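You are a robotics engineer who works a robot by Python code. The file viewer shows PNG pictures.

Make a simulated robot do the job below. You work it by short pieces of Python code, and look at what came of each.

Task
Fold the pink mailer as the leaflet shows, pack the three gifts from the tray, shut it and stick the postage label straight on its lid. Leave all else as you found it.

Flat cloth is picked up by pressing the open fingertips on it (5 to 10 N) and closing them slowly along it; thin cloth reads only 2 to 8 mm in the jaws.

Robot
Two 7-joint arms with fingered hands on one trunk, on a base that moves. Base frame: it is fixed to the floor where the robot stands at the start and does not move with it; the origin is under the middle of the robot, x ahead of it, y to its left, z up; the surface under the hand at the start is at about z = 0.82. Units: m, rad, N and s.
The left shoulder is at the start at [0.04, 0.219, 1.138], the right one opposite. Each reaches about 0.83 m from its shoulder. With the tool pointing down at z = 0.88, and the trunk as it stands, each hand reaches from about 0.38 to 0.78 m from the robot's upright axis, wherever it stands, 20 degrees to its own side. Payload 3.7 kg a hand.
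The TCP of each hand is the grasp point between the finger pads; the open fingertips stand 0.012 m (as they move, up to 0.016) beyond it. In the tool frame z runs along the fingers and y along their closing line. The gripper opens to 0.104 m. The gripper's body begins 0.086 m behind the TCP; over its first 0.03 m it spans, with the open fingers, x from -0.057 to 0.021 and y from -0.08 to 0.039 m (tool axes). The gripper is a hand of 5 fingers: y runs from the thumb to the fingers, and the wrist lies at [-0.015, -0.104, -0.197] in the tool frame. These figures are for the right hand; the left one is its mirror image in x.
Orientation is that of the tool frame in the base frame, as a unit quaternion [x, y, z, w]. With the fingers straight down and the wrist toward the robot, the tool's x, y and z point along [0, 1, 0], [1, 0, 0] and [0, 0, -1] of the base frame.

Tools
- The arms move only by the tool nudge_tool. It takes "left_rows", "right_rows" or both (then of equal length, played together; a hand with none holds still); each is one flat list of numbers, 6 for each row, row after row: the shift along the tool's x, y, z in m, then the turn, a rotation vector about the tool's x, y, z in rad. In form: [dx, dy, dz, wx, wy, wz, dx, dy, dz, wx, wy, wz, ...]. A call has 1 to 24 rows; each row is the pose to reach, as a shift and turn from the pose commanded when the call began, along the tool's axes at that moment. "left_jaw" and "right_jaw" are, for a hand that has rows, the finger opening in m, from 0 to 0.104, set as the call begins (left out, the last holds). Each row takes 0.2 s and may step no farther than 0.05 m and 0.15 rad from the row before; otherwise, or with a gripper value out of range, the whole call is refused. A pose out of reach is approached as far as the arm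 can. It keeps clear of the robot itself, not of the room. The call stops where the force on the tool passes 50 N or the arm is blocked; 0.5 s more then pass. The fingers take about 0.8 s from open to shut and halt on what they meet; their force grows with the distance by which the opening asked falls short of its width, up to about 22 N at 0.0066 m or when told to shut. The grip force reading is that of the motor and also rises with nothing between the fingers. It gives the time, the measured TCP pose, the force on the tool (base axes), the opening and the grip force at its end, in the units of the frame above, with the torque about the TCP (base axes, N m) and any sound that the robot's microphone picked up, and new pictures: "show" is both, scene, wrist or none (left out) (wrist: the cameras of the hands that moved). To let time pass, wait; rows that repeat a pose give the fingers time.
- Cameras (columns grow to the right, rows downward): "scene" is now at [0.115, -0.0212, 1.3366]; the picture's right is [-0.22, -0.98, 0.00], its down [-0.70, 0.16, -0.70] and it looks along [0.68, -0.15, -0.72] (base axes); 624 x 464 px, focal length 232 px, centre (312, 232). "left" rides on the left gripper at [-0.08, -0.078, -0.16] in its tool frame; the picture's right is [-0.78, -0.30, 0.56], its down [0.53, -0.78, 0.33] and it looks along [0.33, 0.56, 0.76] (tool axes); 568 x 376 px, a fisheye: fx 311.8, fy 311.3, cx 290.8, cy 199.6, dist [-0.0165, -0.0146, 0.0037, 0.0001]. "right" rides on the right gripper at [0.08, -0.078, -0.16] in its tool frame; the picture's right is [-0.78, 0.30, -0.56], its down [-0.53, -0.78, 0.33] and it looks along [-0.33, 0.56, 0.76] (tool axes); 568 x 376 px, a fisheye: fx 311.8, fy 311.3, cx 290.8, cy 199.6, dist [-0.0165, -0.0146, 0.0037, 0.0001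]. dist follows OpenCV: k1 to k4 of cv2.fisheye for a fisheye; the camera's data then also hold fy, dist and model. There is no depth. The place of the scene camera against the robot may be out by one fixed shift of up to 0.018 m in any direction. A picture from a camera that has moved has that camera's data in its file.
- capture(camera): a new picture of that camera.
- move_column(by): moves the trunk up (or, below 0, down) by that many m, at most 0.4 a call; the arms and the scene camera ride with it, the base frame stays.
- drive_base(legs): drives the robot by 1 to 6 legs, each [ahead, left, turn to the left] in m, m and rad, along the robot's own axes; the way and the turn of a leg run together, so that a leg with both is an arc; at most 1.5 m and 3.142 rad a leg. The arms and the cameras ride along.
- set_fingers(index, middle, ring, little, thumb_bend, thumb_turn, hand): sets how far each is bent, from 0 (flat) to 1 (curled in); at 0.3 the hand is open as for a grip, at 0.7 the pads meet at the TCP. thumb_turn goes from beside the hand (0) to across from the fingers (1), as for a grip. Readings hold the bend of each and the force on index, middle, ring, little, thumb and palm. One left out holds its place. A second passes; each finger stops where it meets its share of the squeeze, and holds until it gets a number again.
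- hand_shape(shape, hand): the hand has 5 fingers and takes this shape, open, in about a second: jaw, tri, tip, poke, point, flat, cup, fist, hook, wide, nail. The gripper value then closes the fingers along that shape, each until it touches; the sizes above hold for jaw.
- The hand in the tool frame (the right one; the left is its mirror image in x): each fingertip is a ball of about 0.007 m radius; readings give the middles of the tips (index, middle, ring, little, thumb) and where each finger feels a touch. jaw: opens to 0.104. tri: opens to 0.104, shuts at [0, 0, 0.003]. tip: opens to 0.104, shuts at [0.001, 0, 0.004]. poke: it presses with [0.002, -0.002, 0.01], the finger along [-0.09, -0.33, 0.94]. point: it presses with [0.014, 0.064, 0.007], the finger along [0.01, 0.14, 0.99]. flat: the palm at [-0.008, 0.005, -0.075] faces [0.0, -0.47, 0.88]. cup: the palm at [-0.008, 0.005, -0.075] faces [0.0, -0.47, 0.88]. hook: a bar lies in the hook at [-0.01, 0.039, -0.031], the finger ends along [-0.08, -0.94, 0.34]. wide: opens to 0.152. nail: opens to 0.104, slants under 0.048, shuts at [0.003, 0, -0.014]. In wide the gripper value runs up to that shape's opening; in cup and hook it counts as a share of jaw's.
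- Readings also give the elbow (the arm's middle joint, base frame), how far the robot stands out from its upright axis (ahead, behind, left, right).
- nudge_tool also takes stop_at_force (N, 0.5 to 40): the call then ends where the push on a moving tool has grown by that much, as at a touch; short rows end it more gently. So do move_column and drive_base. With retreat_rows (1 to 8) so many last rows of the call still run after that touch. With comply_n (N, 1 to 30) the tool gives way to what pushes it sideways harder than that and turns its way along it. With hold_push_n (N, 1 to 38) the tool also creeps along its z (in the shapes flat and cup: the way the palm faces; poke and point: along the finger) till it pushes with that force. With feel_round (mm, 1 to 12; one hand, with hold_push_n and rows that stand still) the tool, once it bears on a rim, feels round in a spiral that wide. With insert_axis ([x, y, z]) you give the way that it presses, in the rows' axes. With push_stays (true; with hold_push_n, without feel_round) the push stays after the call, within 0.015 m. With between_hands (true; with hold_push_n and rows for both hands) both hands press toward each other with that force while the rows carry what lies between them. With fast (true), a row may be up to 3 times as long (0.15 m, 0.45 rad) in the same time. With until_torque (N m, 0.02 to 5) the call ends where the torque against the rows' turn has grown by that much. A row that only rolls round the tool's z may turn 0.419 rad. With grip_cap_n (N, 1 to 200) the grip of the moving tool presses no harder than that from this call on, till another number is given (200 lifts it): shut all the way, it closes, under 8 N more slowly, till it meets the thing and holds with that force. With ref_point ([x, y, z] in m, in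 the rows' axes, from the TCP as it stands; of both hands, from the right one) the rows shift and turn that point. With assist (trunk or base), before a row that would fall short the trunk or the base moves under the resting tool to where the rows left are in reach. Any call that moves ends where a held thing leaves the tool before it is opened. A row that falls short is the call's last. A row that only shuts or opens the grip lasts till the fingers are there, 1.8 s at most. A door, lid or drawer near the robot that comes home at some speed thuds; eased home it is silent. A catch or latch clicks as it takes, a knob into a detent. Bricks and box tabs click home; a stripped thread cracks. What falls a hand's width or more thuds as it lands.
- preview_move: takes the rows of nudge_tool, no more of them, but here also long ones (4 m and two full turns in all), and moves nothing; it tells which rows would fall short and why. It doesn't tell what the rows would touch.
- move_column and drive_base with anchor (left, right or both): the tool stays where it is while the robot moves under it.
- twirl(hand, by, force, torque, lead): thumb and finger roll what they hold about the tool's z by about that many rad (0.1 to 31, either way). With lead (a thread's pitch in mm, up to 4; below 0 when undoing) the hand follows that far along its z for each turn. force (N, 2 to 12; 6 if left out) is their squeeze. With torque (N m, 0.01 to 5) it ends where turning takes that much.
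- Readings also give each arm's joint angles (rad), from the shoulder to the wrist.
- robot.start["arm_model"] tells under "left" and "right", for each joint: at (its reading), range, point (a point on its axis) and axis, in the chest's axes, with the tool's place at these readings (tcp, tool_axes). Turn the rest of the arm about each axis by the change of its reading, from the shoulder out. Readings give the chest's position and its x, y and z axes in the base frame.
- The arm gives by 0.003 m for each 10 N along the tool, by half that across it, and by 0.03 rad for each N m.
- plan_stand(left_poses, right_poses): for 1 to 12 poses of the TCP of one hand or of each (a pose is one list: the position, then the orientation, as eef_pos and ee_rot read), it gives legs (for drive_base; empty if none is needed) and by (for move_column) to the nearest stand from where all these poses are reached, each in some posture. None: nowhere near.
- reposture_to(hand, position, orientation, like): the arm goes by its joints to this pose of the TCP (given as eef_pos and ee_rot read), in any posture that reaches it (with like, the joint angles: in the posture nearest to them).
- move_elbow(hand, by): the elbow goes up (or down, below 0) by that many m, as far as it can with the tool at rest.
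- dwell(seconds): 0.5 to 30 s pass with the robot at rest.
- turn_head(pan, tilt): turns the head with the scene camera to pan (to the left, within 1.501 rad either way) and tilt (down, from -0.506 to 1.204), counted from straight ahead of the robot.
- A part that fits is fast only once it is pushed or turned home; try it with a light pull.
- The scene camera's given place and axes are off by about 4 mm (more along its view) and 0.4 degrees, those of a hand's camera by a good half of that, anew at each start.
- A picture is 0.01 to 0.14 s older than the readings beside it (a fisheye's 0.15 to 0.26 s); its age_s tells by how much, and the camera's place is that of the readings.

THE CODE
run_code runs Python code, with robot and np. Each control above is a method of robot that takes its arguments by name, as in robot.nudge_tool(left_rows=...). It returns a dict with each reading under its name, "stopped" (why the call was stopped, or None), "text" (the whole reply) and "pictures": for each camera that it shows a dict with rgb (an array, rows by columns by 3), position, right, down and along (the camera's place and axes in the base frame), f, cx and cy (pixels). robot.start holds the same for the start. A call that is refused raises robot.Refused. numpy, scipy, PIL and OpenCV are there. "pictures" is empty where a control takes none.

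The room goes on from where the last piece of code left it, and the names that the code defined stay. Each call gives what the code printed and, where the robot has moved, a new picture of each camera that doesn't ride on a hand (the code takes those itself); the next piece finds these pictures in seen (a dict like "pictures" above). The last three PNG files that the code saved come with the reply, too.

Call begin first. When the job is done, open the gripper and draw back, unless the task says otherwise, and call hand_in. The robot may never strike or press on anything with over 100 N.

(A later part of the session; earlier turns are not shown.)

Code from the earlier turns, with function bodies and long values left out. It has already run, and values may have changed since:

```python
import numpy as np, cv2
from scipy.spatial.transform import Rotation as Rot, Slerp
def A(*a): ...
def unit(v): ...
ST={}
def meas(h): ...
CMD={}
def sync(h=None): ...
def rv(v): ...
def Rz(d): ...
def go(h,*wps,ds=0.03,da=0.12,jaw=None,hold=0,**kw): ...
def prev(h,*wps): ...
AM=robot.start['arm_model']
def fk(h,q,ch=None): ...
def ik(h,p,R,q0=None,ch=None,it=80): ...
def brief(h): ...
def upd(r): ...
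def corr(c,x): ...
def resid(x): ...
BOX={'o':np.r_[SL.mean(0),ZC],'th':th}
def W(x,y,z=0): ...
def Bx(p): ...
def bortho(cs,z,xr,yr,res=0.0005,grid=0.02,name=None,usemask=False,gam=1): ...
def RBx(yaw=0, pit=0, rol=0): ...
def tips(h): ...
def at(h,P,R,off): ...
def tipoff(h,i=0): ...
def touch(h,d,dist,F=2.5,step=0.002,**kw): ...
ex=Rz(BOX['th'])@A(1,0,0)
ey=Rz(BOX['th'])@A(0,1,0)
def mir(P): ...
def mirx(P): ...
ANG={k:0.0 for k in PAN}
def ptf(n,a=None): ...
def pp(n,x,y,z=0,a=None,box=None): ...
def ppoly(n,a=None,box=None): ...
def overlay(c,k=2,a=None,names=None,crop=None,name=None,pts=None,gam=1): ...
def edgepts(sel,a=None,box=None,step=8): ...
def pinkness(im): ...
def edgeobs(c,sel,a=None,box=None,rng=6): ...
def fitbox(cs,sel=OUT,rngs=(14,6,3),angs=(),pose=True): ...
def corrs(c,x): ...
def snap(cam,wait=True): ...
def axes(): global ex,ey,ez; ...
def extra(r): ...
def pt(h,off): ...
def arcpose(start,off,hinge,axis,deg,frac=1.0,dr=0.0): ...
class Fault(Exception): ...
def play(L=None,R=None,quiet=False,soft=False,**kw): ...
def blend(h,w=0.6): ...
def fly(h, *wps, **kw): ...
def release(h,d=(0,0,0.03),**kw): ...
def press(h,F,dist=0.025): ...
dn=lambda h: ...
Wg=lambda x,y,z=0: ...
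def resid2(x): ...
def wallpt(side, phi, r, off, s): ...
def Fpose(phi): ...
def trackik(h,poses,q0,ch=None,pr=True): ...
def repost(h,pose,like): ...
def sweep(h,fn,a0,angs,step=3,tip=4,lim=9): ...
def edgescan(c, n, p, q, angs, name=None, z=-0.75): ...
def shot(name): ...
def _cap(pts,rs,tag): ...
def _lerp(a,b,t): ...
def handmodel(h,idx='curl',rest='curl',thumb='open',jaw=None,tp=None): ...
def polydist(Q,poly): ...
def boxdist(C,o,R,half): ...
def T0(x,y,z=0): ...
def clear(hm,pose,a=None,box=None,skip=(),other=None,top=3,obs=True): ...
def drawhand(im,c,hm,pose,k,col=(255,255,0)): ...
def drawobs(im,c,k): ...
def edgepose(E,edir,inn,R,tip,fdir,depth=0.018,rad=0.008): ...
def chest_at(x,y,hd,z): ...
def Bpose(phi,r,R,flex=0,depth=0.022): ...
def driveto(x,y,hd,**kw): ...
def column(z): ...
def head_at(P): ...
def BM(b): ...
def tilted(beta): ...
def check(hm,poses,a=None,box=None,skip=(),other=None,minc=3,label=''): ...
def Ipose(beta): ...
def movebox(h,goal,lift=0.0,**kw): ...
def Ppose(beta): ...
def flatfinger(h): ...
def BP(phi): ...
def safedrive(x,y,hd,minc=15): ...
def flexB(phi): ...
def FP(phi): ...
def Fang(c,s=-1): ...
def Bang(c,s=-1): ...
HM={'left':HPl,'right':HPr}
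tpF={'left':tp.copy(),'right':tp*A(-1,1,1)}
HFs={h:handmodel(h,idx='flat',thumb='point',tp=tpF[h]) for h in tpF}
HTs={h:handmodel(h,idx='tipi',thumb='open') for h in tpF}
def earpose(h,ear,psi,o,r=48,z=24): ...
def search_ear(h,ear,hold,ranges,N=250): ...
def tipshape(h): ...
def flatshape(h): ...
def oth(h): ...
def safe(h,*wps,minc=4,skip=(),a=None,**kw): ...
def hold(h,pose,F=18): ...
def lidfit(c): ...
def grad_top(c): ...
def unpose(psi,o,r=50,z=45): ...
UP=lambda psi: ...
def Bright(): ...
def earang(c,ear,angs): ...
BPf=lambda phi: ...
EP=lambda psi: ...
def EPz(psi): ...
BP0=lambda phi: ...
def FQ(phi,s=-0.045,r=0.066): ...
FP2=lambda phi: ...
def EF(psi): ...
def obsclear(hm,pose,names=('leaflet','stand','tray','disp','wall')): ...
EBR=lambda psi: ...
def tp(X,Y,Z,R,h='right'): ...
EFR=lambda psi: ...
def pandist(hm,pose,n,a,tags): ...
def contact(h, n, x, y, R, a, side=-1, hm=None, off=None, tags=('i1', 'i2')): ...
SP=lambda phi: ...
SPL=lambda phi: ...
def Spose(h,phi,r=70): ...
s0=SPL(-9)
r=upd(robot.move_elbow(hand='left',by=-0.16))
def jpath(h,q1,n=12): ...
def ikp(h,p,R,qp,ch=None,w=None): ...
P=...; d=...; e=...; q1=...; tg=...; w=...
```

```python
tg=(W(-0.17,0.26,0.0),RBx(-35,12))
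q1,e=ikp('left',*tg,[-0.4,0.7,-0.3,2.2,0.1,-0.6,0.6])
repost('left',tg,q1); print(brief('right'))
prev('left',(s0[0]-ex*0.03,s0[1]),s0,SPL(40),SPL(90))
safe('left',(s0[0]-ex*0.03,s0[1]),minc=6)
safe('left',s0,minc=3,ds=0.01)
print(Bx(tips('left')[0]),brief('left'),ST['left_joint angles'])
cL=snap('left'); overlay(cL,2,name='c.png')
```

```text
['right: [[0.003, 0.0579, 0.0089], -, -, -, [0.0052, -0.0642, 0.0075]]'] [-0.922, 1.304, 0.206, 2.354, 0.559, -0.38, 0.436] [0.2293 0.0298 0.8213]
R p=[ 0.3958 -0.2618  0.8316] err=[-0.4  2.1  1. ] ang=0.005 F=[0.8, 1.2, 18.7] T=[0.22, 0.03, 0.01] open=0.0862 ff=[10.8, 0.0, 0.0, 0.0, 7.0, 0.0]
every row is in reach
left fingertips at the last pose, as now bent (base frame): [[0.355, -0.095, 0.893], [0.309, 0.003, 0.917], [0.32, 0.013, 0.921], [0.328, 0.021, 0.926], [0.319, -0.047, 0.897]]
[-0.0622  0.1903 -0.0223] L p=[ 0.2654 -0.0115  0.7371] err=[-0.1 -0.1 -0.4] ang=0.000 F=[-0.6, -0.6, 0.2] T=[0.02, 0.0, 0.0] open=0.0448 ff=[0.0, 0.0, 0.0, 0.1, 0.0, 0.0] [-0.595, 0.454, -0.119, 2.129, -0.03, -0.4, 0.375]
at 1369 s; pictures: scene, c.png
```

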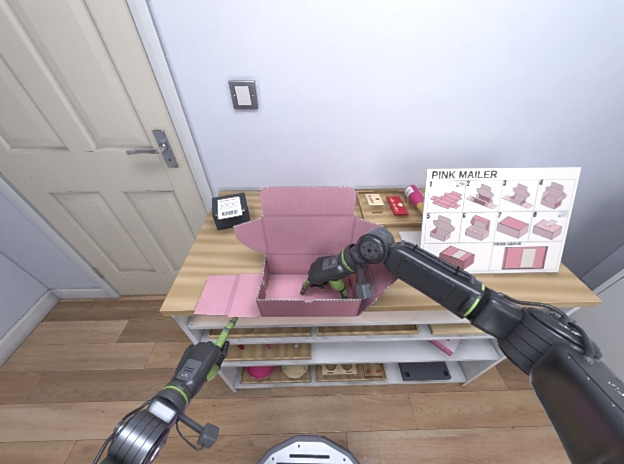

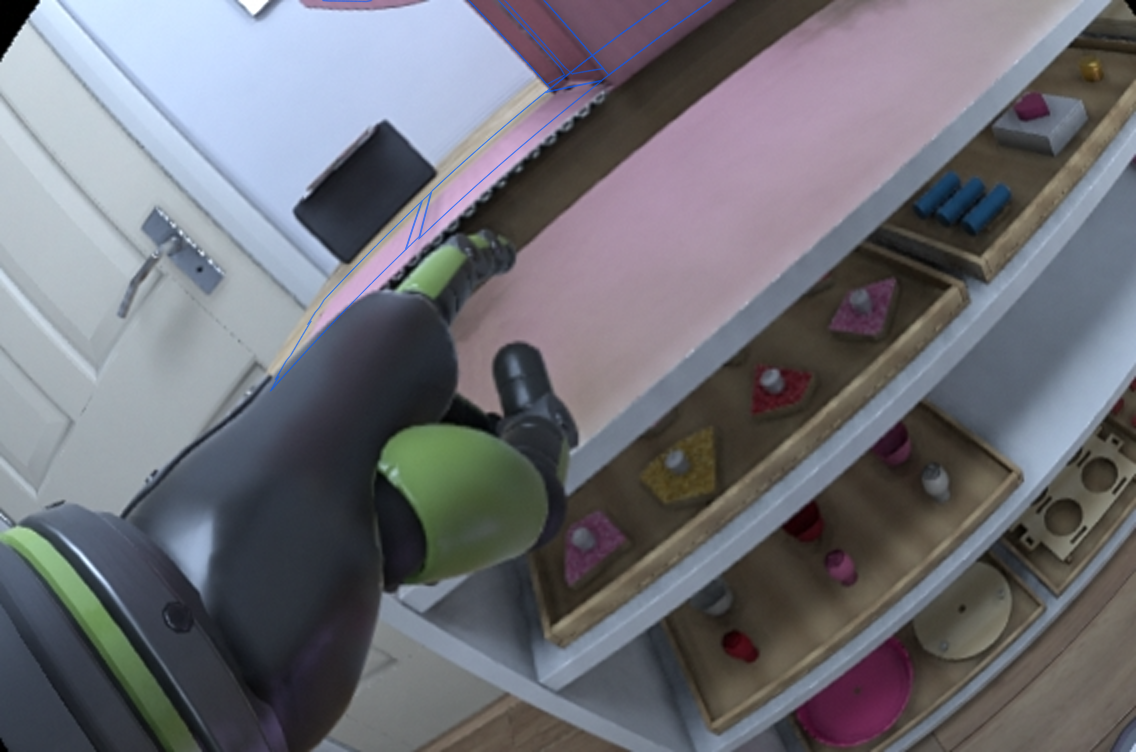

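```python
sweep('left',SPL,-9,[5,15,28,42,60,75,84,88],step=3,tip=0,lim=6)
ANG['L']=88
c=snap('scene'); cL=snap('left',False); cR=snap('right',False)
print(edgescan(cL,'L',(-68,135),(-68,190),np.arange(75,100,0.25)))
overlay(c,3,name='a.png',crop=(200,160,440,340)); overlay(cL,2,name='b.png'); overlay(cR,2,name='c.png')
```

```text
5 F [-0.86  0.   -0.82] |F| 1.19 ff [0.7, 0.0, 0.1, 0.0, 0.0, 0.0] tip [-0.0605  0.193  -0.0021] other [10.6, 0.0, 0.0, 0.1, 9.8, 0.1]
15 F [-0.88  0.35 -1.2 ] |F| 1.53 ff [1.8, 0.0, 0.0, 0.1, 0.0, 0.1] tip [-0.06   0.193  0.013] other [10.8, 0.0, 0.1, 0.0, 9.7, 0.1]
28 F [-0.31  0.84 -1.11] |F| 1.42 ff [1.6, 0.0, 0.0, 0.0, 0.1, 0.0] tip [-0.0531  0.1876  0.0231] other [12.2, 0.0, 0.0, 0.0, 8.5, 0.0]
42 F [-0.23  0.55 -1.09] |F| 1.24 ff [1.0, 0.0, 0.1, 0.0, 0.1, 0.0] tip [-0.048   0.1847  0.0357] other [11.4, 0.0, 0.1, 0.0, 9.7, 0.1]
60 F [ 0.24  1.06 -0.68] |F| 1.29 ff [1.4, 0.0, 0.0, 0.0, 0.1, 0.0] tip [-0.0459  0.1655  0.0591] other [12.0, 0.0, 0.0, 0.1, 9.5, 0.0]
75 F [ 0.2   0.96 -0.34] |F| 1.03 ff [0.6, 0.0, 0.0, 0.0, 0.0, 0.0] tip [-0.0467  0.1547  0.0622] other [10.9, 0.1, 0.0, 0.0, 9.3, 0.0]
84 F [ 0.24  1.06 -0.2 ] |F| 1.11 ff [1.1, 0.1, 0.0, 0.0, 0.1, 0.0] tip [-0.0514  0.1374  0.0702] other [11.6, 0.0, 0.0, 0.0, 8.8, 0.0]
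88 F [ 0.43  1.36 -0.2 ] |F| 1.44 ff [0.8, 0.0, 0.0, 0.0, 0.1, 0.1] tip [-0.0478  0.1378  0.0659] other [11.8, 0.0, 0.1, 0.1, 8.5, 0.0]
(92.5, 14.9)
at 1392 s; pictures: scene, a.png, b.png, c.png
```

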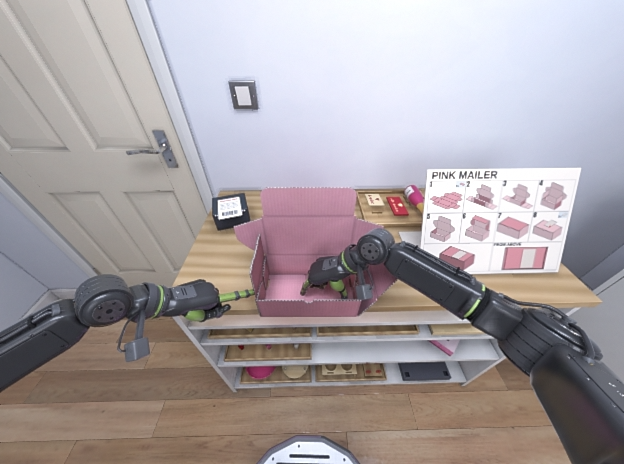

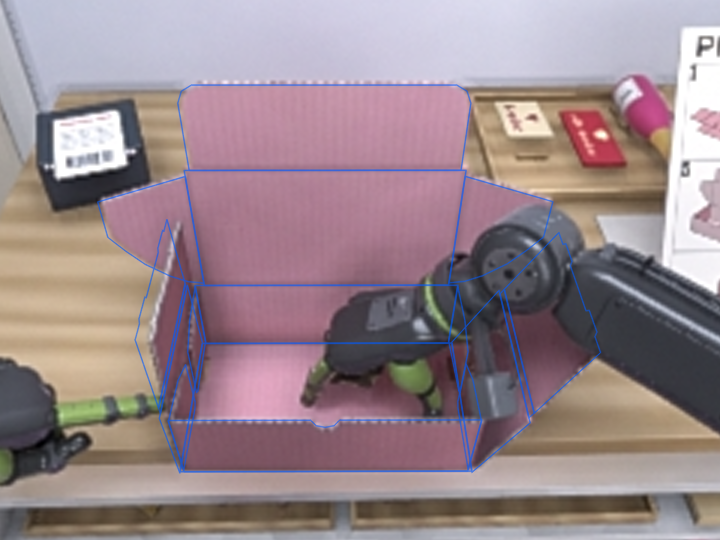

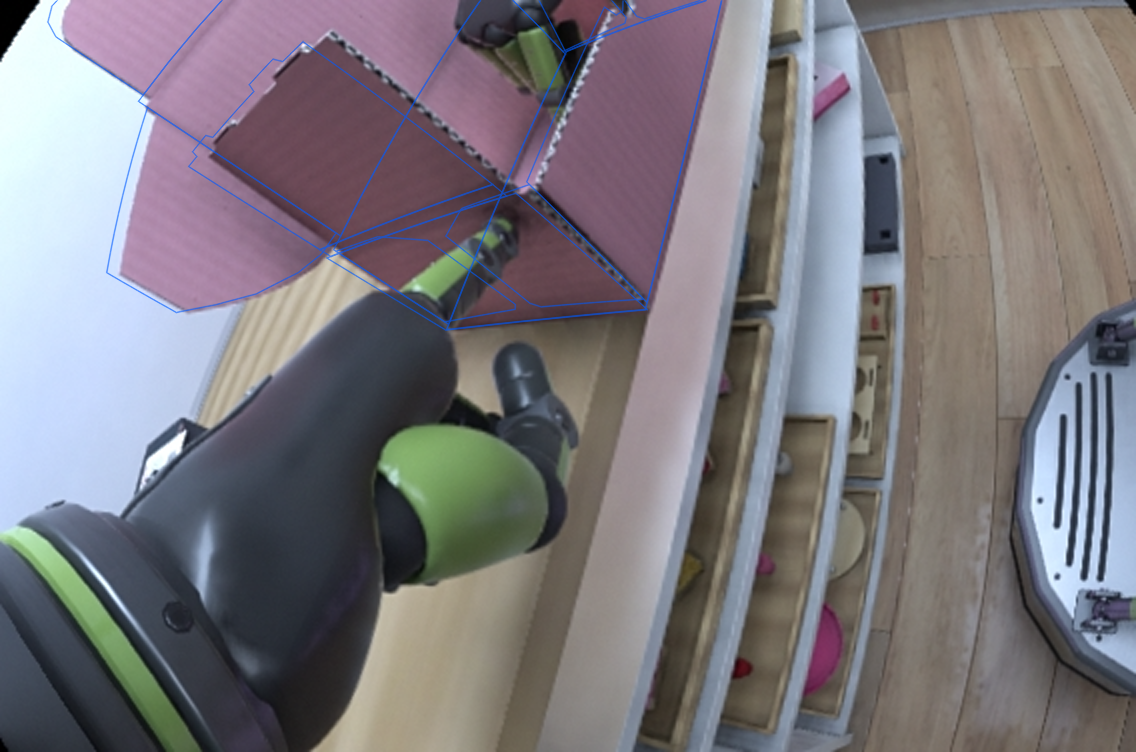

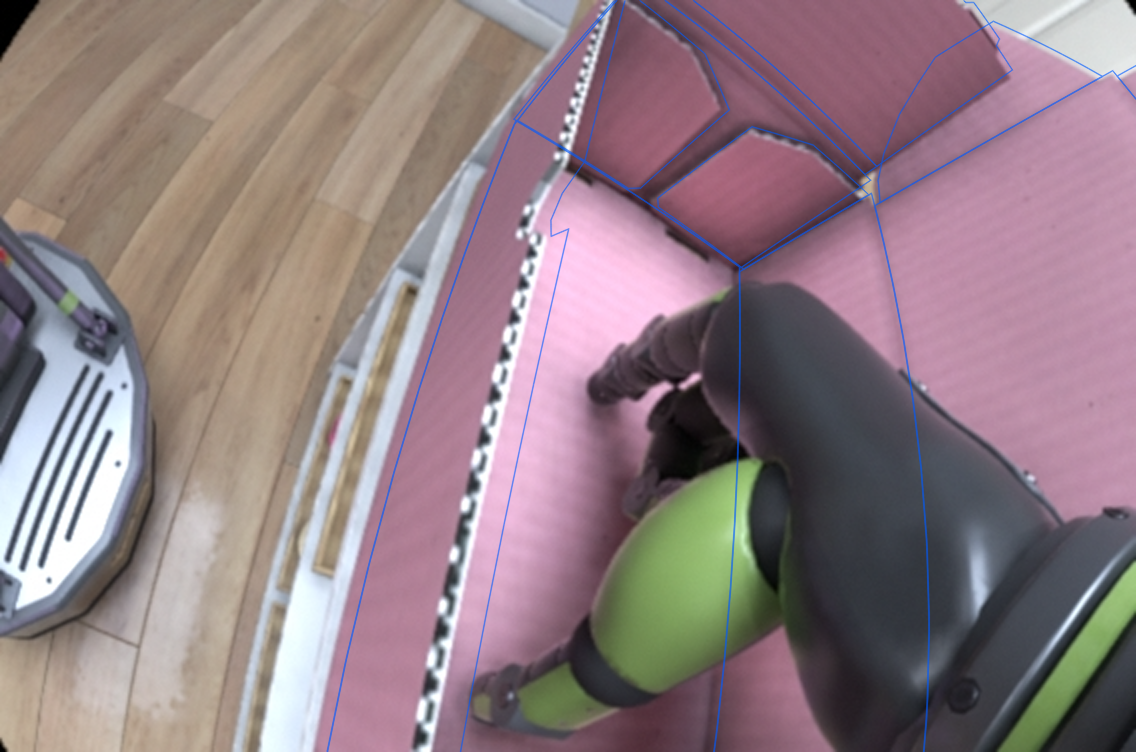

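```python
ANG['L']=91; ANG['F']=87.5
def sideangs(h,g,base=91):
    n='R' if h=='right' else 'L'; a=dict(ANG); a[n]=base; a[n+'s']=0.6*g; a[n+'i']=0.4*g; return a
def Rpose(h,g,d=62,X=-25,yaw=80,base=91):
    n='R' if h=='right' else 'L'; s=-1 if h=='right' else 1; a=sideangs(h,g,base)
    R=RBx(-s*yaw,np.interp(g,[0,45,90,130],[3,-12,-35,-50]),0)
    return contact(h,n+'i',X,s*(214+d),R,a),a
q=None; rg=np.array(AM['left']['range'])
for g in (0,20,45,70,90,110,130,140):
    pose,a=Rpose('left',g); q,e=ik('left',*pose,q); print(g,Bx(pose[0]+pose[1]@tpF['left'][0]),clear(HFs['left'],pose,a,skip=[('i2','Li')],other=oth('left')),clear(HTs['right'],meas('right'),a,skip=[('i','base'),('t','base'),('i','table'),('t','table')],top=2),round(e,4),round(float(np.minimum(q-rg[:,0],rg[:,1]-q).min()),2))
```

```text
0 [-0.025   0.1291  0.1531] [(11.5, 'i1', 'Li'), (54.5, 'i2', 'Ls'), (61.4, 'i2', 'L')] [(15.6, 't3', 'FR'), (20.5, 't3', 'R')] 0.0 0.58
20 [-0.025   0.106   0.1518] [(12.8, 'i1', 'Li'), (54.6, 'i2', 'Ls'), (55.8, 'l0', 'DL')] [(15.6, 't3', 'FR'), (20.5, 't3', 'R')] 0.0001 0.49
45 [-0.025   0.0798  0.1396] [(13.4, 'i1', 'Li'), (52.9, 'l0', 'DL'), (54.7, 'i2', 'Ls')] [(15.6, 't3', 'FR'), (20.5, 't3', 'R')] 0.0001 0.39
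70 [-0.025   0.061   0.1176] [(13.2, 'i1', 'Li'), (46.7, 'palm0', 'DL'), (47.5, 'palm0', 'lid')] [(15.6, 't3', 'FR'), (20.5, 't3', 'R')] 0.0 0.23
90 [-0.025   0.0537  0.0957] [(12.5, 'i1', 'Li'), (40.3, 'i2', 'F'), (43.3, 'palm0', 'lid')] [(15.6, 't3', 'FR'), (20.5, 't3', 'R')] 0.0001 0.12
110 [-0.025   0.0541  0.0727] [(11.2, 'i1', 'Li'), (31.4, 't3', 'Ls'), (37.3, 't3', 'L')] [(15.6, 't3', 'FR'), (20.5, 't3', 'R')] 0.0 0.06
130 [-0.025   0.0621  0.0513] [(9.2, 'i1', 'Li'), (17.9, 't3', 'Ls'), (23.5, 't3', 'L')] [(15.6, 't3', 'FR'), (20.5, 't3', 'R')] 0.0 0.04
140 [-0.025   0.0687  0.042 ] [(6.7, 't3', 'Li'), (6.9, 't3', 'Ls'), (12.1, 't3', 'L')] [(15.6, 't3', 'FR'), (20.5, 't3', 'R')] 0.0002 0.06
at 1392 s; pictures: none, as the robot has not moved
```

```python
RP=lambda g: Rpose('left',g,base=90)[0]
r=prev('left',RP(0),RP(45),RP(90),RP(110),RP(130))
if 'every row' in r['text']:
    off=tpF['left'][0]; p,R=CMD['left']; t0=p+R@off+ey*0.002; p1,R1=RP(0); t1=p1+R1@off
    P=[]
    for t in np.linspace(0,1,14)[1:]:
        Rt=R@rv(t*Rot.from_matrix(R.T@R1).as_rotvec()); P.append(at(None,t0+(t1-t0)*t,Rt,off))
    play(L=P)
    sweep('left',RP,0,[20,40,60],step=4,tip=0,lim=6)
    c=snap('scene'); cL=snap('left',False); cR=snap('right',False); a=sideangs('left',60,90)
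    overlay(c,3,a=a,name='a.png',crop=(200,160,440,340)); overlay(cL,2,a=a,name='b.png'); overlay(cR,2,a=a,name='c.png')
```

```text
every row is in reach
left fingertips at the last pose, as now bent (base frame): [[0.387, -0.164, 0.875], [0.393, -0.119, 0.976], [0.408, -0.117, 0.98], [0.419, -0.118, 0.984], [0.374, -0.132, 0.927]]
L p=[0.3698 0.0006 0.9461] err=[-0.3  0.1  0.4] ang=0.006 F=[0.3, 0.7, 0.7] T=[0.02, 0.01, -0.04] open=0.0438 ff=[0.3, 0.1, 0.0, 0.1, 0.1, 0.1]
  >> ['left: [[-0.0181, 0.1018, -0.0203], -, -, -, -]', 'right: [[0.0027, 0.0579, 0.0093], -, -, -, [0.0034, -0.0638, 0.0076]]']
20 F [ 0.01  1.02 -0.06] |F| 1.02 ff [0.7, 0.0, 0.0, 0.0, 0.0, 0.0] tip [-0.0283  0.113   0.1489] other [12.2, 0.0, 0.0, 0.0, 8.9, 0.1]
40 F [-0.    1.27  0.74] |F| 1.47 ff [1.1, 0.1, 0.0, 0.1, 0.0, 0.1] tip [-0.0315  0.0928  0.1417] other [11.7, 0.0, 0.1, 0.0, 9.0, 0.0]
60 F [-0.11  0.91  0.91] |F| 1.29 ff [1.2, 0.0, 0.0, 0.0, 0.0, 0.0] tip [-0.0278  0.0664  0.1304] other [12.2, 0.0, 0.0, 0.0, 8.7, 0.0]
at 1406 s; pictures: scene, a.png, b.png, c.png
```

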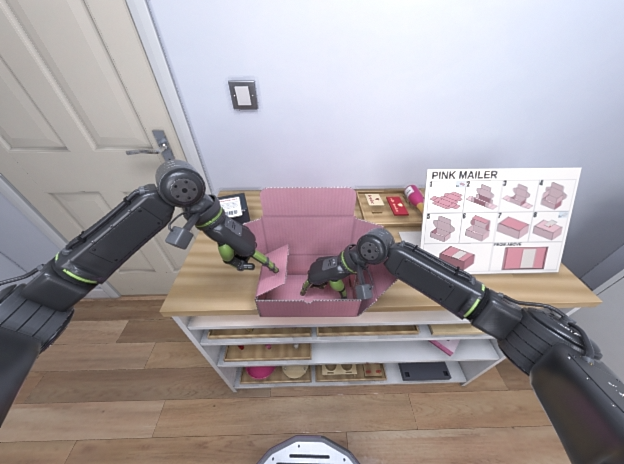

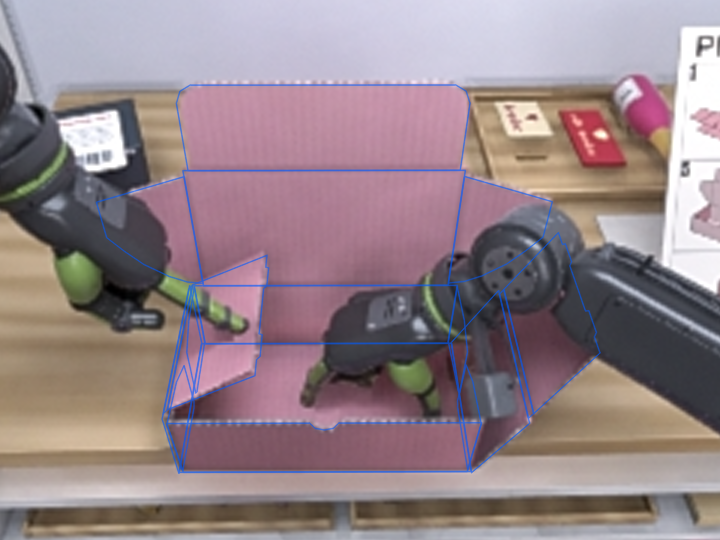

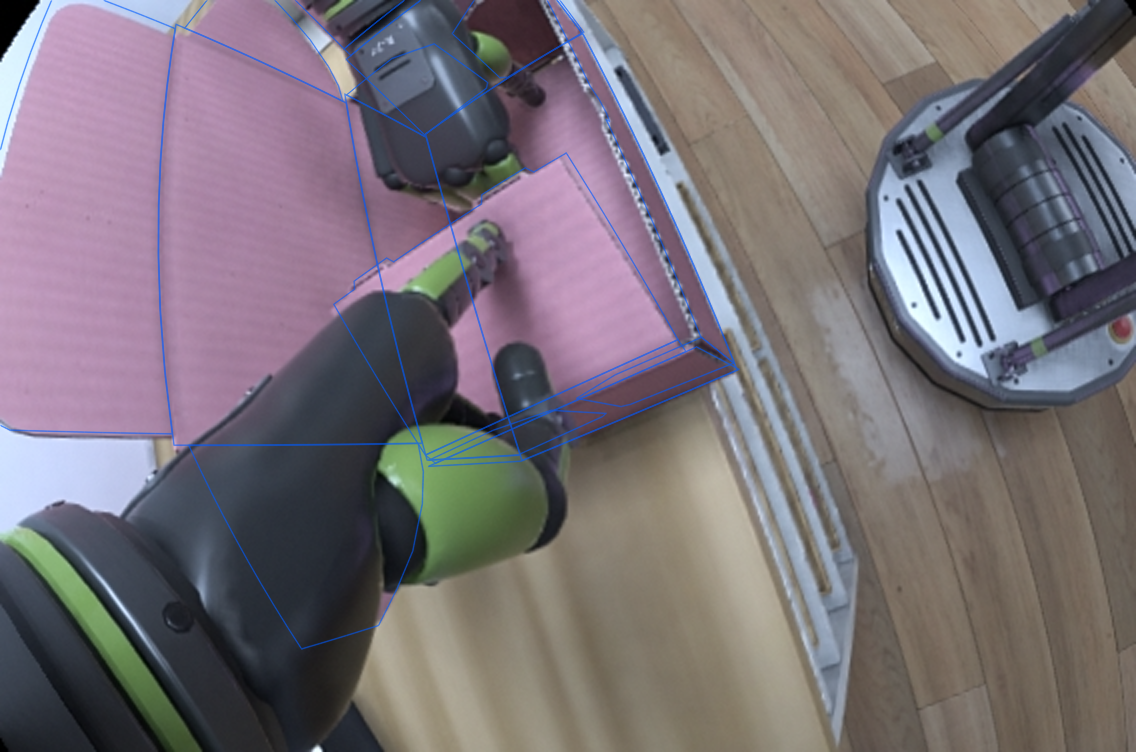

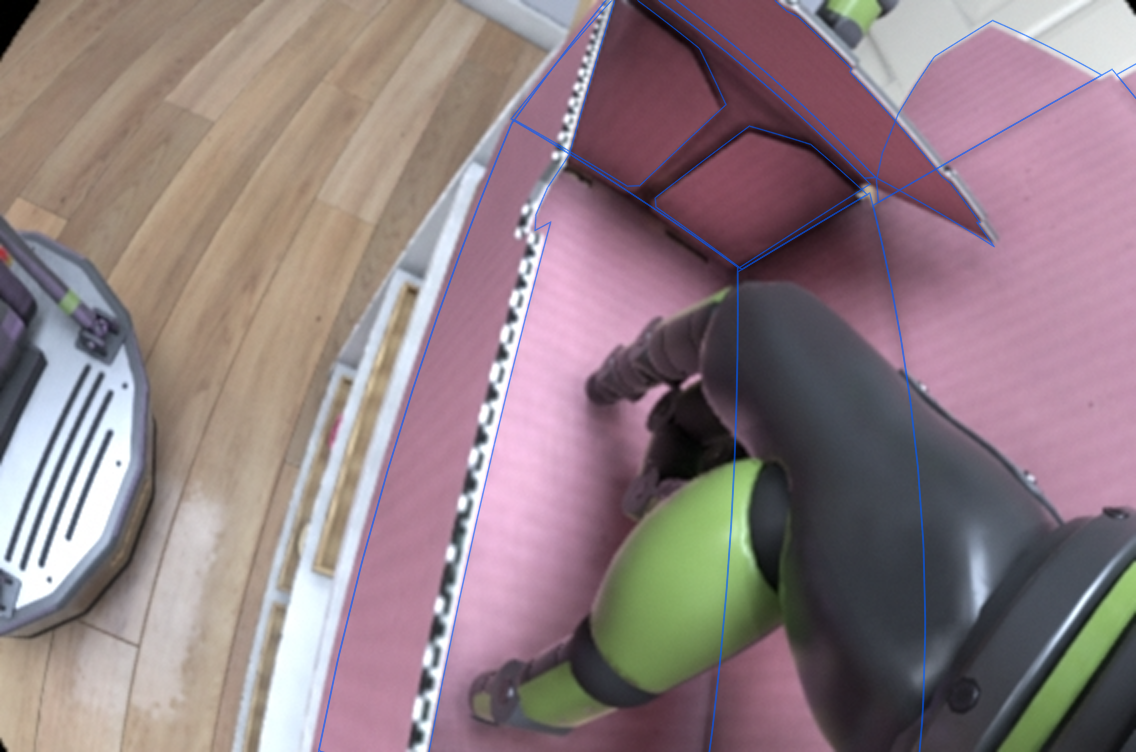

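```python
sweep('left',RP,60,[80,95,108,120],step=3,tip=0,lim=6)
c=snap('scene'); cL=snap('left',False); cR=snap('right',False); a=sideangs('left',120,90)
overlay(c,3,a=a,name='a.png',crop=(200,160,440,340)); overlay(cL,2,a=a,name='b.png'); overlay(cR,2,a=a,name='c.png')
```

```text
80 F [0.18 0.87 1.43] |F| 1.68 ff [1.2, 0.0, 0.1, 0.0, 0.0, 0.0] tip [-0.0273  0.0541  0.1115] other [11.6, 0.1, 0.1, 0.0, 9.2, 0.0]
95 F [ 0.13 -0.45  1.37] |F| 1.45 ff [1.0, 0.0, 0.0, 0.0, 0.1, 0.0] tip [-0.0311  0.0482  0.094 ] other [11.2, 0.0, 0.0, 0.1, 9.5, 0.0]
108 F [-0.23 -0.32  0.93] |F| 1.01 ff [0.8, 0.0, 0.0, 0.0, 0.1, 0.0] tip [-0.0182  0.048   0.0788] other [11.1, 0.1, 0.1, 0.0, 9.4, 0.0]
120 F [ 0.62 -0.55  1.08] |F| 1.36 ff [1.0, 0.0, 0.1, 0.0, 0.0, 0.1] tip [-0.0228  0.0569  0.064 ] other [11.4, 0.0, 0.1, 0.0, 8.6, 0.0]
at 1419 s; pictures: scene, a.png, b.png, c.png
```

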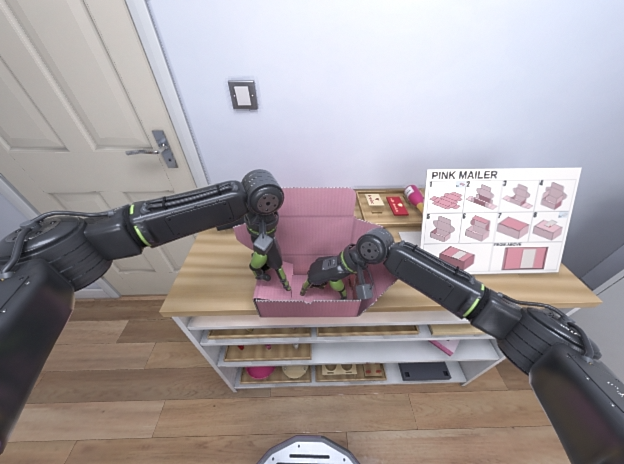

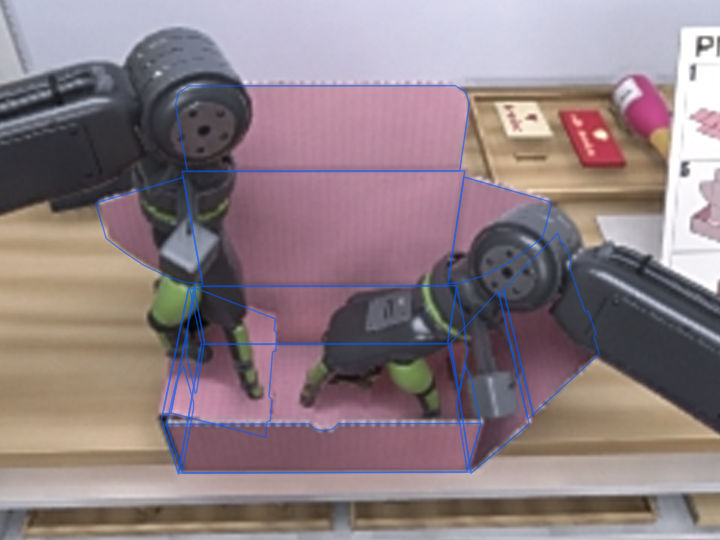

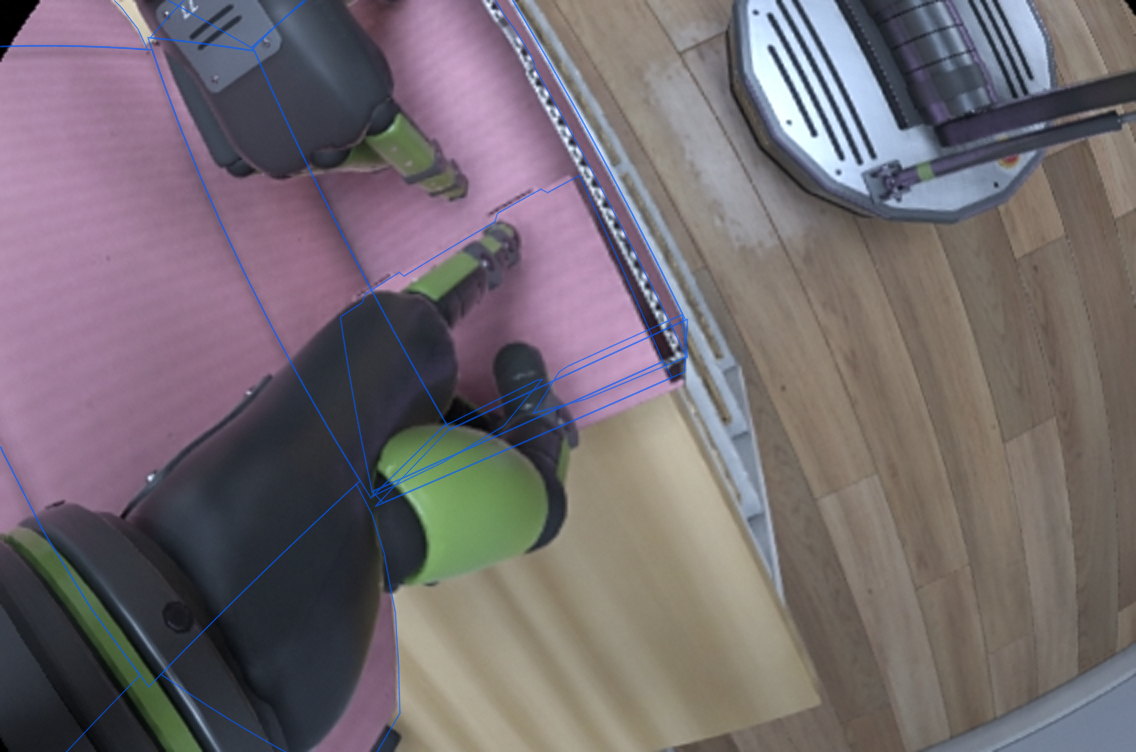

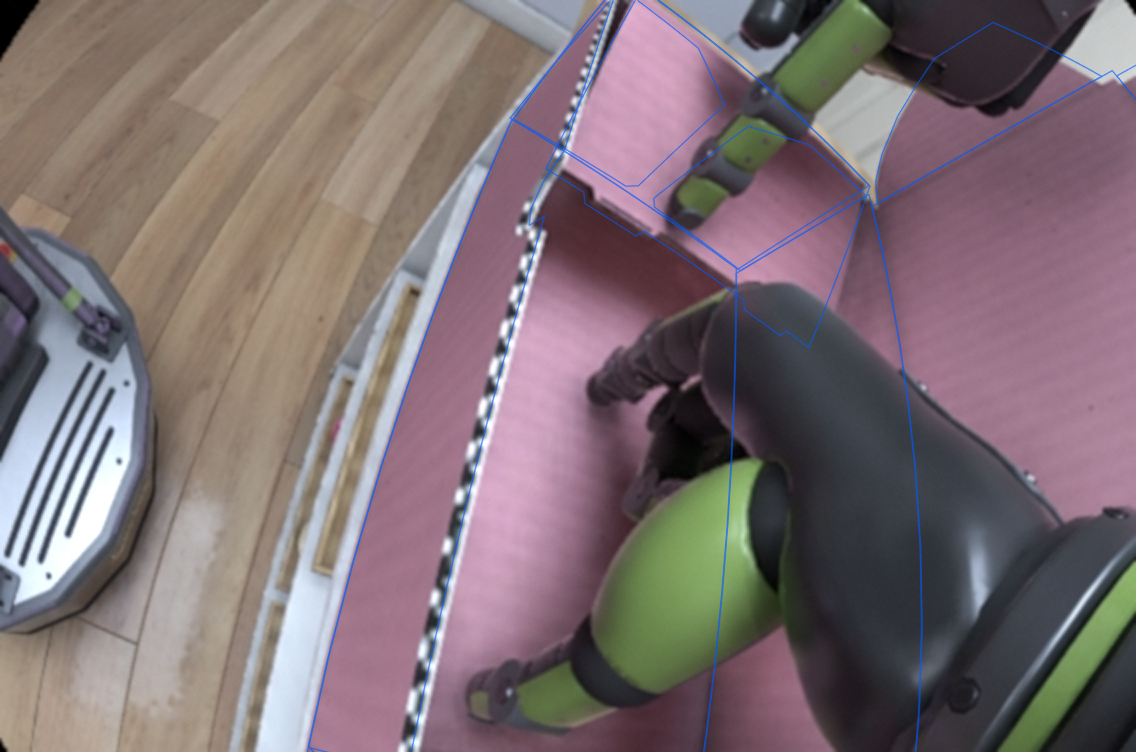

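```python
sweep('left',RP,120,[100],step=4,tip=0,lim=6)
off=tpF['left'][0]
Ra=RBx(-80,-35); go('left',at(None,W(-0.025,0.060,0.115),Ra,off),at(None,W(-0.03,0.075,0.15),RBx(-80,-25),off),at(None,W(-0.04,0.10,0.185),RBx(-80,-10),off),ds=0.012,quiet=True)
upd(robot.hand_shape(shape='jaw',hand='left')); go('left',CMD['left'],jaw=0.104,hold=3,quiet=True)
print(ST['left_fingertips'], Bx(meas('left')[0]))
c=snap('scene'); cL=snap('left',False); cR=snap('right',False)
v=edgescan(cL,'L',(-68,135),(-68,200),np.arange(50,95,0.25)); print(v)
a=sideangs('left',75,v[0])
overlay(c,3,a=a,name='a.png',crop=(200,160,440,340)); overlay(cL,2,a=a,name='b.png'); overlay(cR,2,a=a,name='c.png')
```

```text
100 F [-0.12  0.34  0.49] |F| 0.61 ff [0.5, 0.0, 0.0, 0.0, 0.1, 0.1] tip [-0.0234  0.0522  0.089 ] other [11.1, 0.1, 0.1, 0.1, 9.2, 0.1]
[[-0.0056, 0.0582, 0.003], [0.0105, 0.0574, 0.0041], [0.0277, 0.0603, -0.0003], [0.0433, 0.0572, -0.019], [-0.0005, -0.0601, 0.0019]] [-0.0425  0.2001  0.1778]
(67.0, 5.2)
at 1430 s; pictures: scene, a.png, b.png, c.png
```

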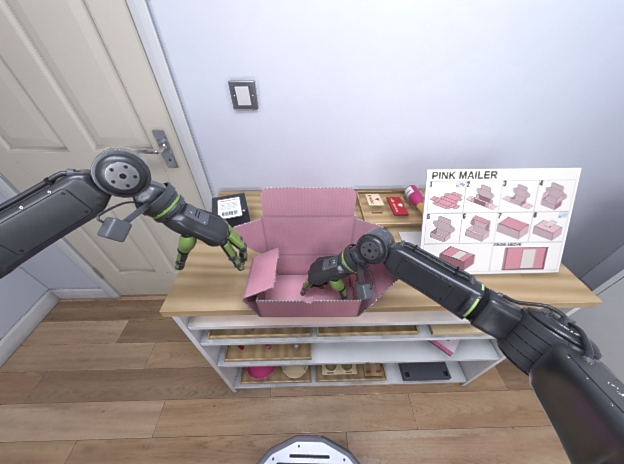

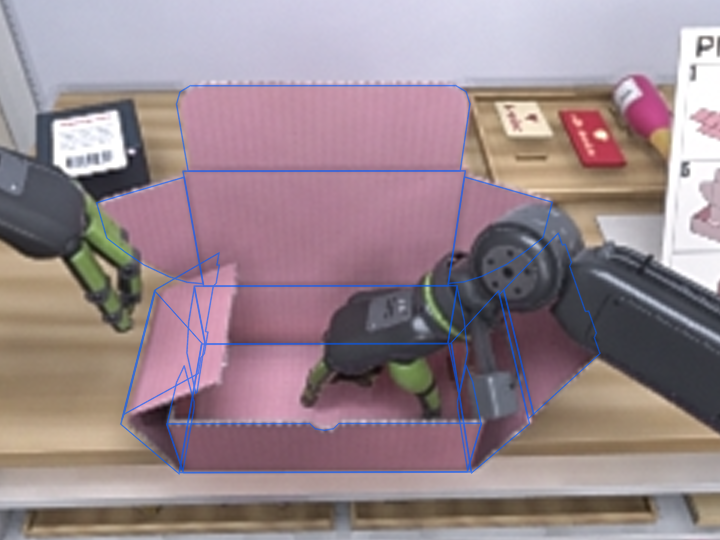

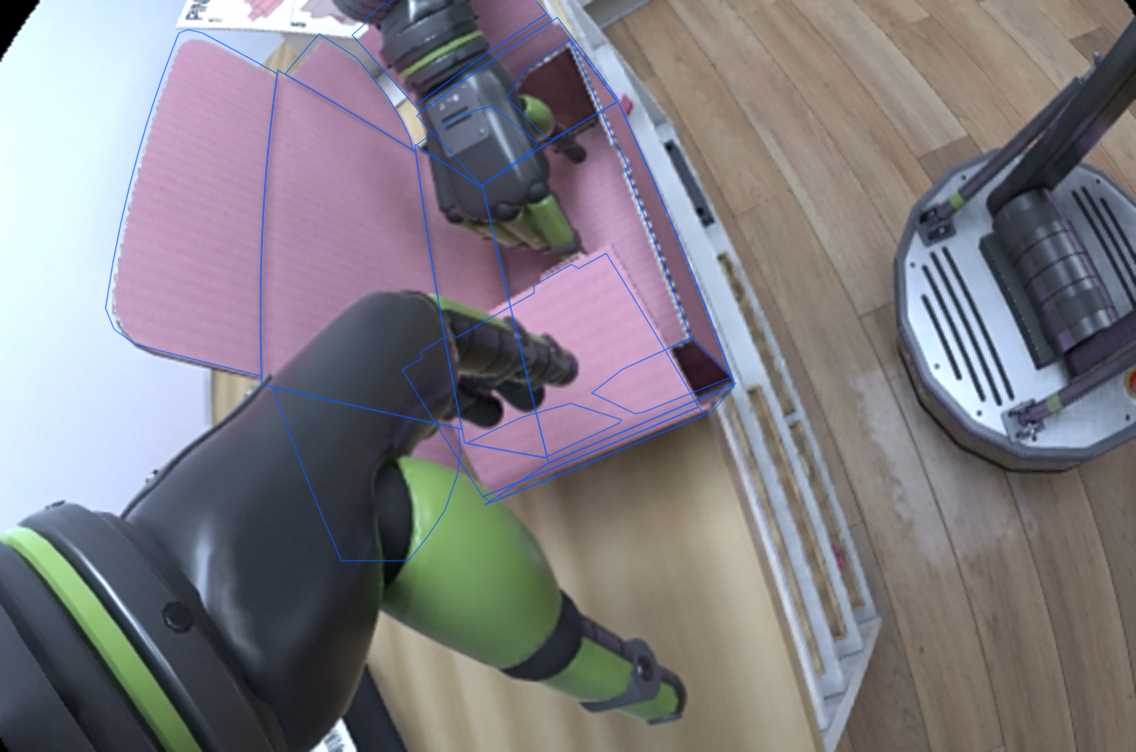

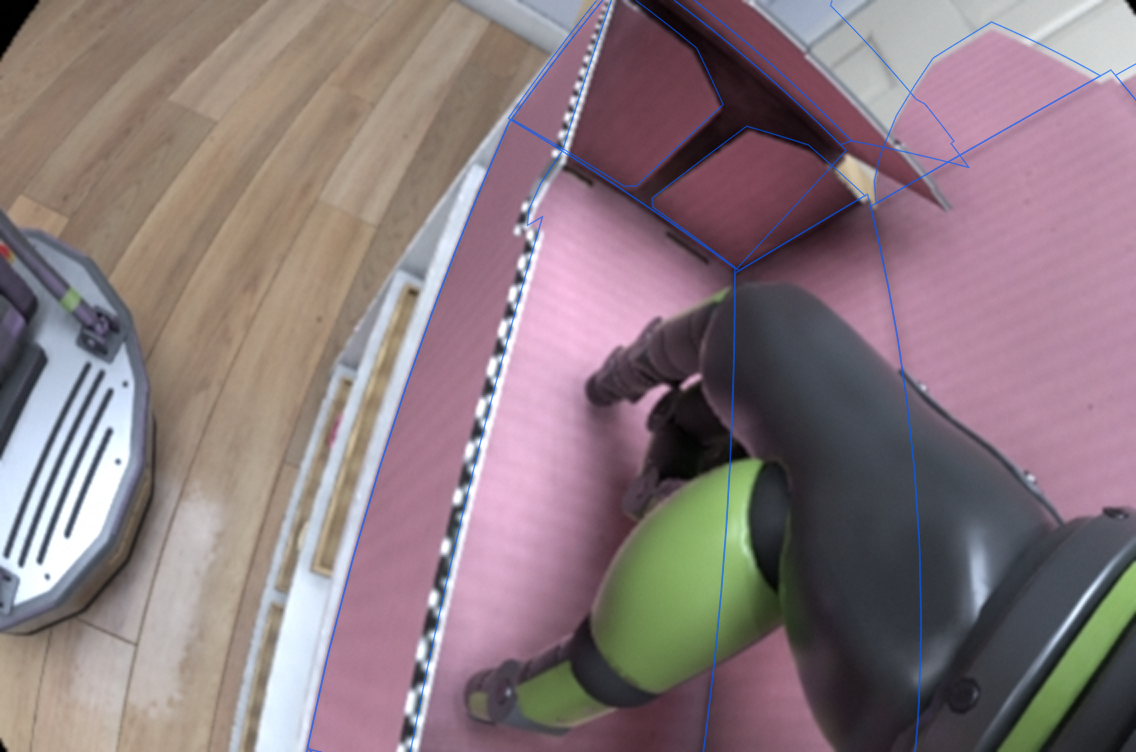

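```python
def Ppinch(h,beta,g,X=-15,d=None,rt=None):
    n='R' if h=='right' else 'L'; s=-1 if h=='right' else 1
    a=dict(ANG); a[n]=beta; a[n+'s']=min(0.6*g,90); a[n+'i']=g-a[n+'s']
    d=np.interp(g,[90,140,180],[58,55,52]) if d is None else d
    rt=np.interp(g,[90,120,150,180],[62,60,43,33]) if rt is None else rt
    Pf=pp(n+'i',X,s*(214+d),-8.8,a); Pt=pp(n,X,s*(123+rt),-9.7,a)
    y=unit(Pf-Pt); x=ex*s; z=np.cross(x,y); R=np.array([x,y,z]).T
    return ((Pf+Pt)/2-R@A(0,0,0.003),R),float(np.linalg.norm(Pf-Pt)-0.015),a
ANG['L']=68; ANG['Ls']=54; ANG['Li']=35
q=None
for b,g in [(62,72),(68,88),(78,90),(86,95),(88,105),(88,120),(88,135),(88,150),(89,165),(90,180)]:
    pose,o,a=Ppinch('left',b,g); hm=handmodel('left',idx='jaw',rest='jaw',thumb='jaw',jaw=max(o,0)); q,e=ik('left',*pose,q)
    print(b,g,Bx(pose[0]),'pit',round(np.degrees(np.arcsin(pose[1][2,1]))),'o',round(o,4),clear(hm,pose,a,skip=[('i2','Li'),('m2','Li'),('r2','Li'),('t3','L')],other=oth('left'),top=4),round(e,4))
```

```text
62 72 [-0.015   0.1464  0.0907] pit 67 o 0.0706 [(9.7, 'i1', 'Li'), (12.6, 't2', 'L'), (13.1, 't3', 'Ls'), (33.0, 't3', 'FL')] 0.0
68 88 [-0.015   0.1306  0.0867] pit 49 o 0.0668 [(9.7, 'i1', 'Li'), (10.2, 't2', 'L'), (11.1, 't3', 'Ls'), (27.4, 't3', 'FL')] 0.0
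78 90 [-0.015   0.115   0.0857] pit 37 o 0.0662 [(9.7, 'i1', 'Li'), (9.9, 't2', 'L'), (10.9, 't3', 'Ls'), (17.4, 't3', 'FL')] 0.0
86 95 [-0.015   0.1025  0.081 ] pit 26 o 0.0646 [(8.9, 't3', 'FL'), (9.2, 't2', 'L'), (9.7, 'i1', 'Li'), (10.6, 't3', 'Ls')] 0.0
88 105 [-0.015   0.0994  0.0747] pit 17 o 0.061 [(6.7, 't3', 'FL'), (7.8, 't2', 'L'), (9.3, 't2', 'Ls'), (9.7, 'i1', 'Li')] 0.0
88 120 [-0.015   0.1005  0.0667] pit 7 o 0.0547 [(5.8, 't2', 'L'), (6.5, 't2', 'Ls'), (6.6, 't3', 'FL'), (9.9, 'i1', 'Li')] 0.0001
88 135 [-0.015   0.1037  0.0556] pit 3 o 0.0469 [(6.0, 't2', 'L'), (6.3, 't3', 'FL'), (6.7, 't2', 'Ls'), (10.0, 'i1', 'Li')] 0.0
88 150 [-0.015   0.1085  0.0457] pit 0 o 0.0365 [(6.1, 't3', 'FL'), (7.3, 't2', 'L'), (8.8, 't2', 'Ls'), (9.5, 'l2', 'Li')] 0.0
89 165 [-0.015   0.1137  0.0396] pit -3 o 0.0241 [(5.3, 't3', 'FL'), (6.6, 'l2', 'Li'), (8.9, 't2', 'L'), (11.1, 't2', 'Ls')] 0.0
90 180 [-0.015   0.1198  0.0355] pit -2 o 0.0105 [(2.5, 'l2', 'Li'), (3.5, 'm2', 'FL'), (4.6, 'r2', 'BL'), (8.0, 'm2', 'L')] 0.0
at 1430 s; pictures: none, as the robot has not moved
```

```python
pose,o,a=Ppinch('left',68,88)
HJo=lambda h,o: handmodel(h,idx='jaw',rest='jaw',thumb='jaw',jaw=o)
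go('left',CMD['left'],jaw=0.092,hold=2,quiet=True); HM['left']=HJo('left',0.092)
pre=(pose[0]-pose[1][:,2]*0.05,pose[1])
safe('left',(W(-0.03,0.20,0.16),RBx(-88,20)),pre,pose,minc=5,ds=0.02)
def pinchstep(h,b,g,cap_=10,pr=True,**kw):
    pose,o,a=Ppinch(h,b,g,**kw)
    go(h,pose,ds=0.004,da=0.05,quiet=True,grip_cap_n=cap_)
    r=go(h,pose,jaw=max(o,0),hold=2,quiet=True); F=np.array(ST[h+'_mean force'])@Rz(BOX['th'])
    if pr: print(b,g,'o',round(o,4),'->',ST[h+'_opening'],'F',np.round(F,1),'ff',ST[h+'_finger forces'],[e for e in extra(r) if not e.startswith(('left:','right:'))])
    if np.linalg.norm(F)>9: raise Fault('force')
    return a
for b,g in [(68,88),(78,90),(85,95),(87,105),(87,120)]: a=pinchstep('left',b,g)
c=snap('scene'); cL=snap('left',False); cR=snap('right',False)
overlay(c,3,a=a,name='a.png',crop=(200,160,440,340)); overlay(cL,2,a=a,name='b.png'); overlay(cR,2,a=a,name='c.png')
```

```text
68 88 o 0.0668 -> 0.0693 F [-0.   0.2  0.1] ff [0.1, 0.0, 0.0, 0.0, 0.0, 0.1] []
78 90 o 0.0662 -> 0.0666 F [0.3 0.5 0. ] ff [0.1, 0.2, 0.0, 0.0, 0.0, 0.0] []
85 95 o 0.0646 -> 0.0648 F [-0.3  0.1  0.5] ff [0.0, 0.4, 0.1, 0.0, 0.1, 0.1] []
87 105 o 0.061 -> 0.061 F [-0.2  0.1  0.6] ff [0.1, 0.4, 0.1, 0.0, 0.0, 0.1] []
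87 120 o 0.0547 -> 0.0548 F [ 0.3 -0.7  0.7] ff [0.0, 1.3, 0.1, 0.0, 0.0, 0.0] []
at 1454 s; pictures: scene, a.png, b.png, c.png
```

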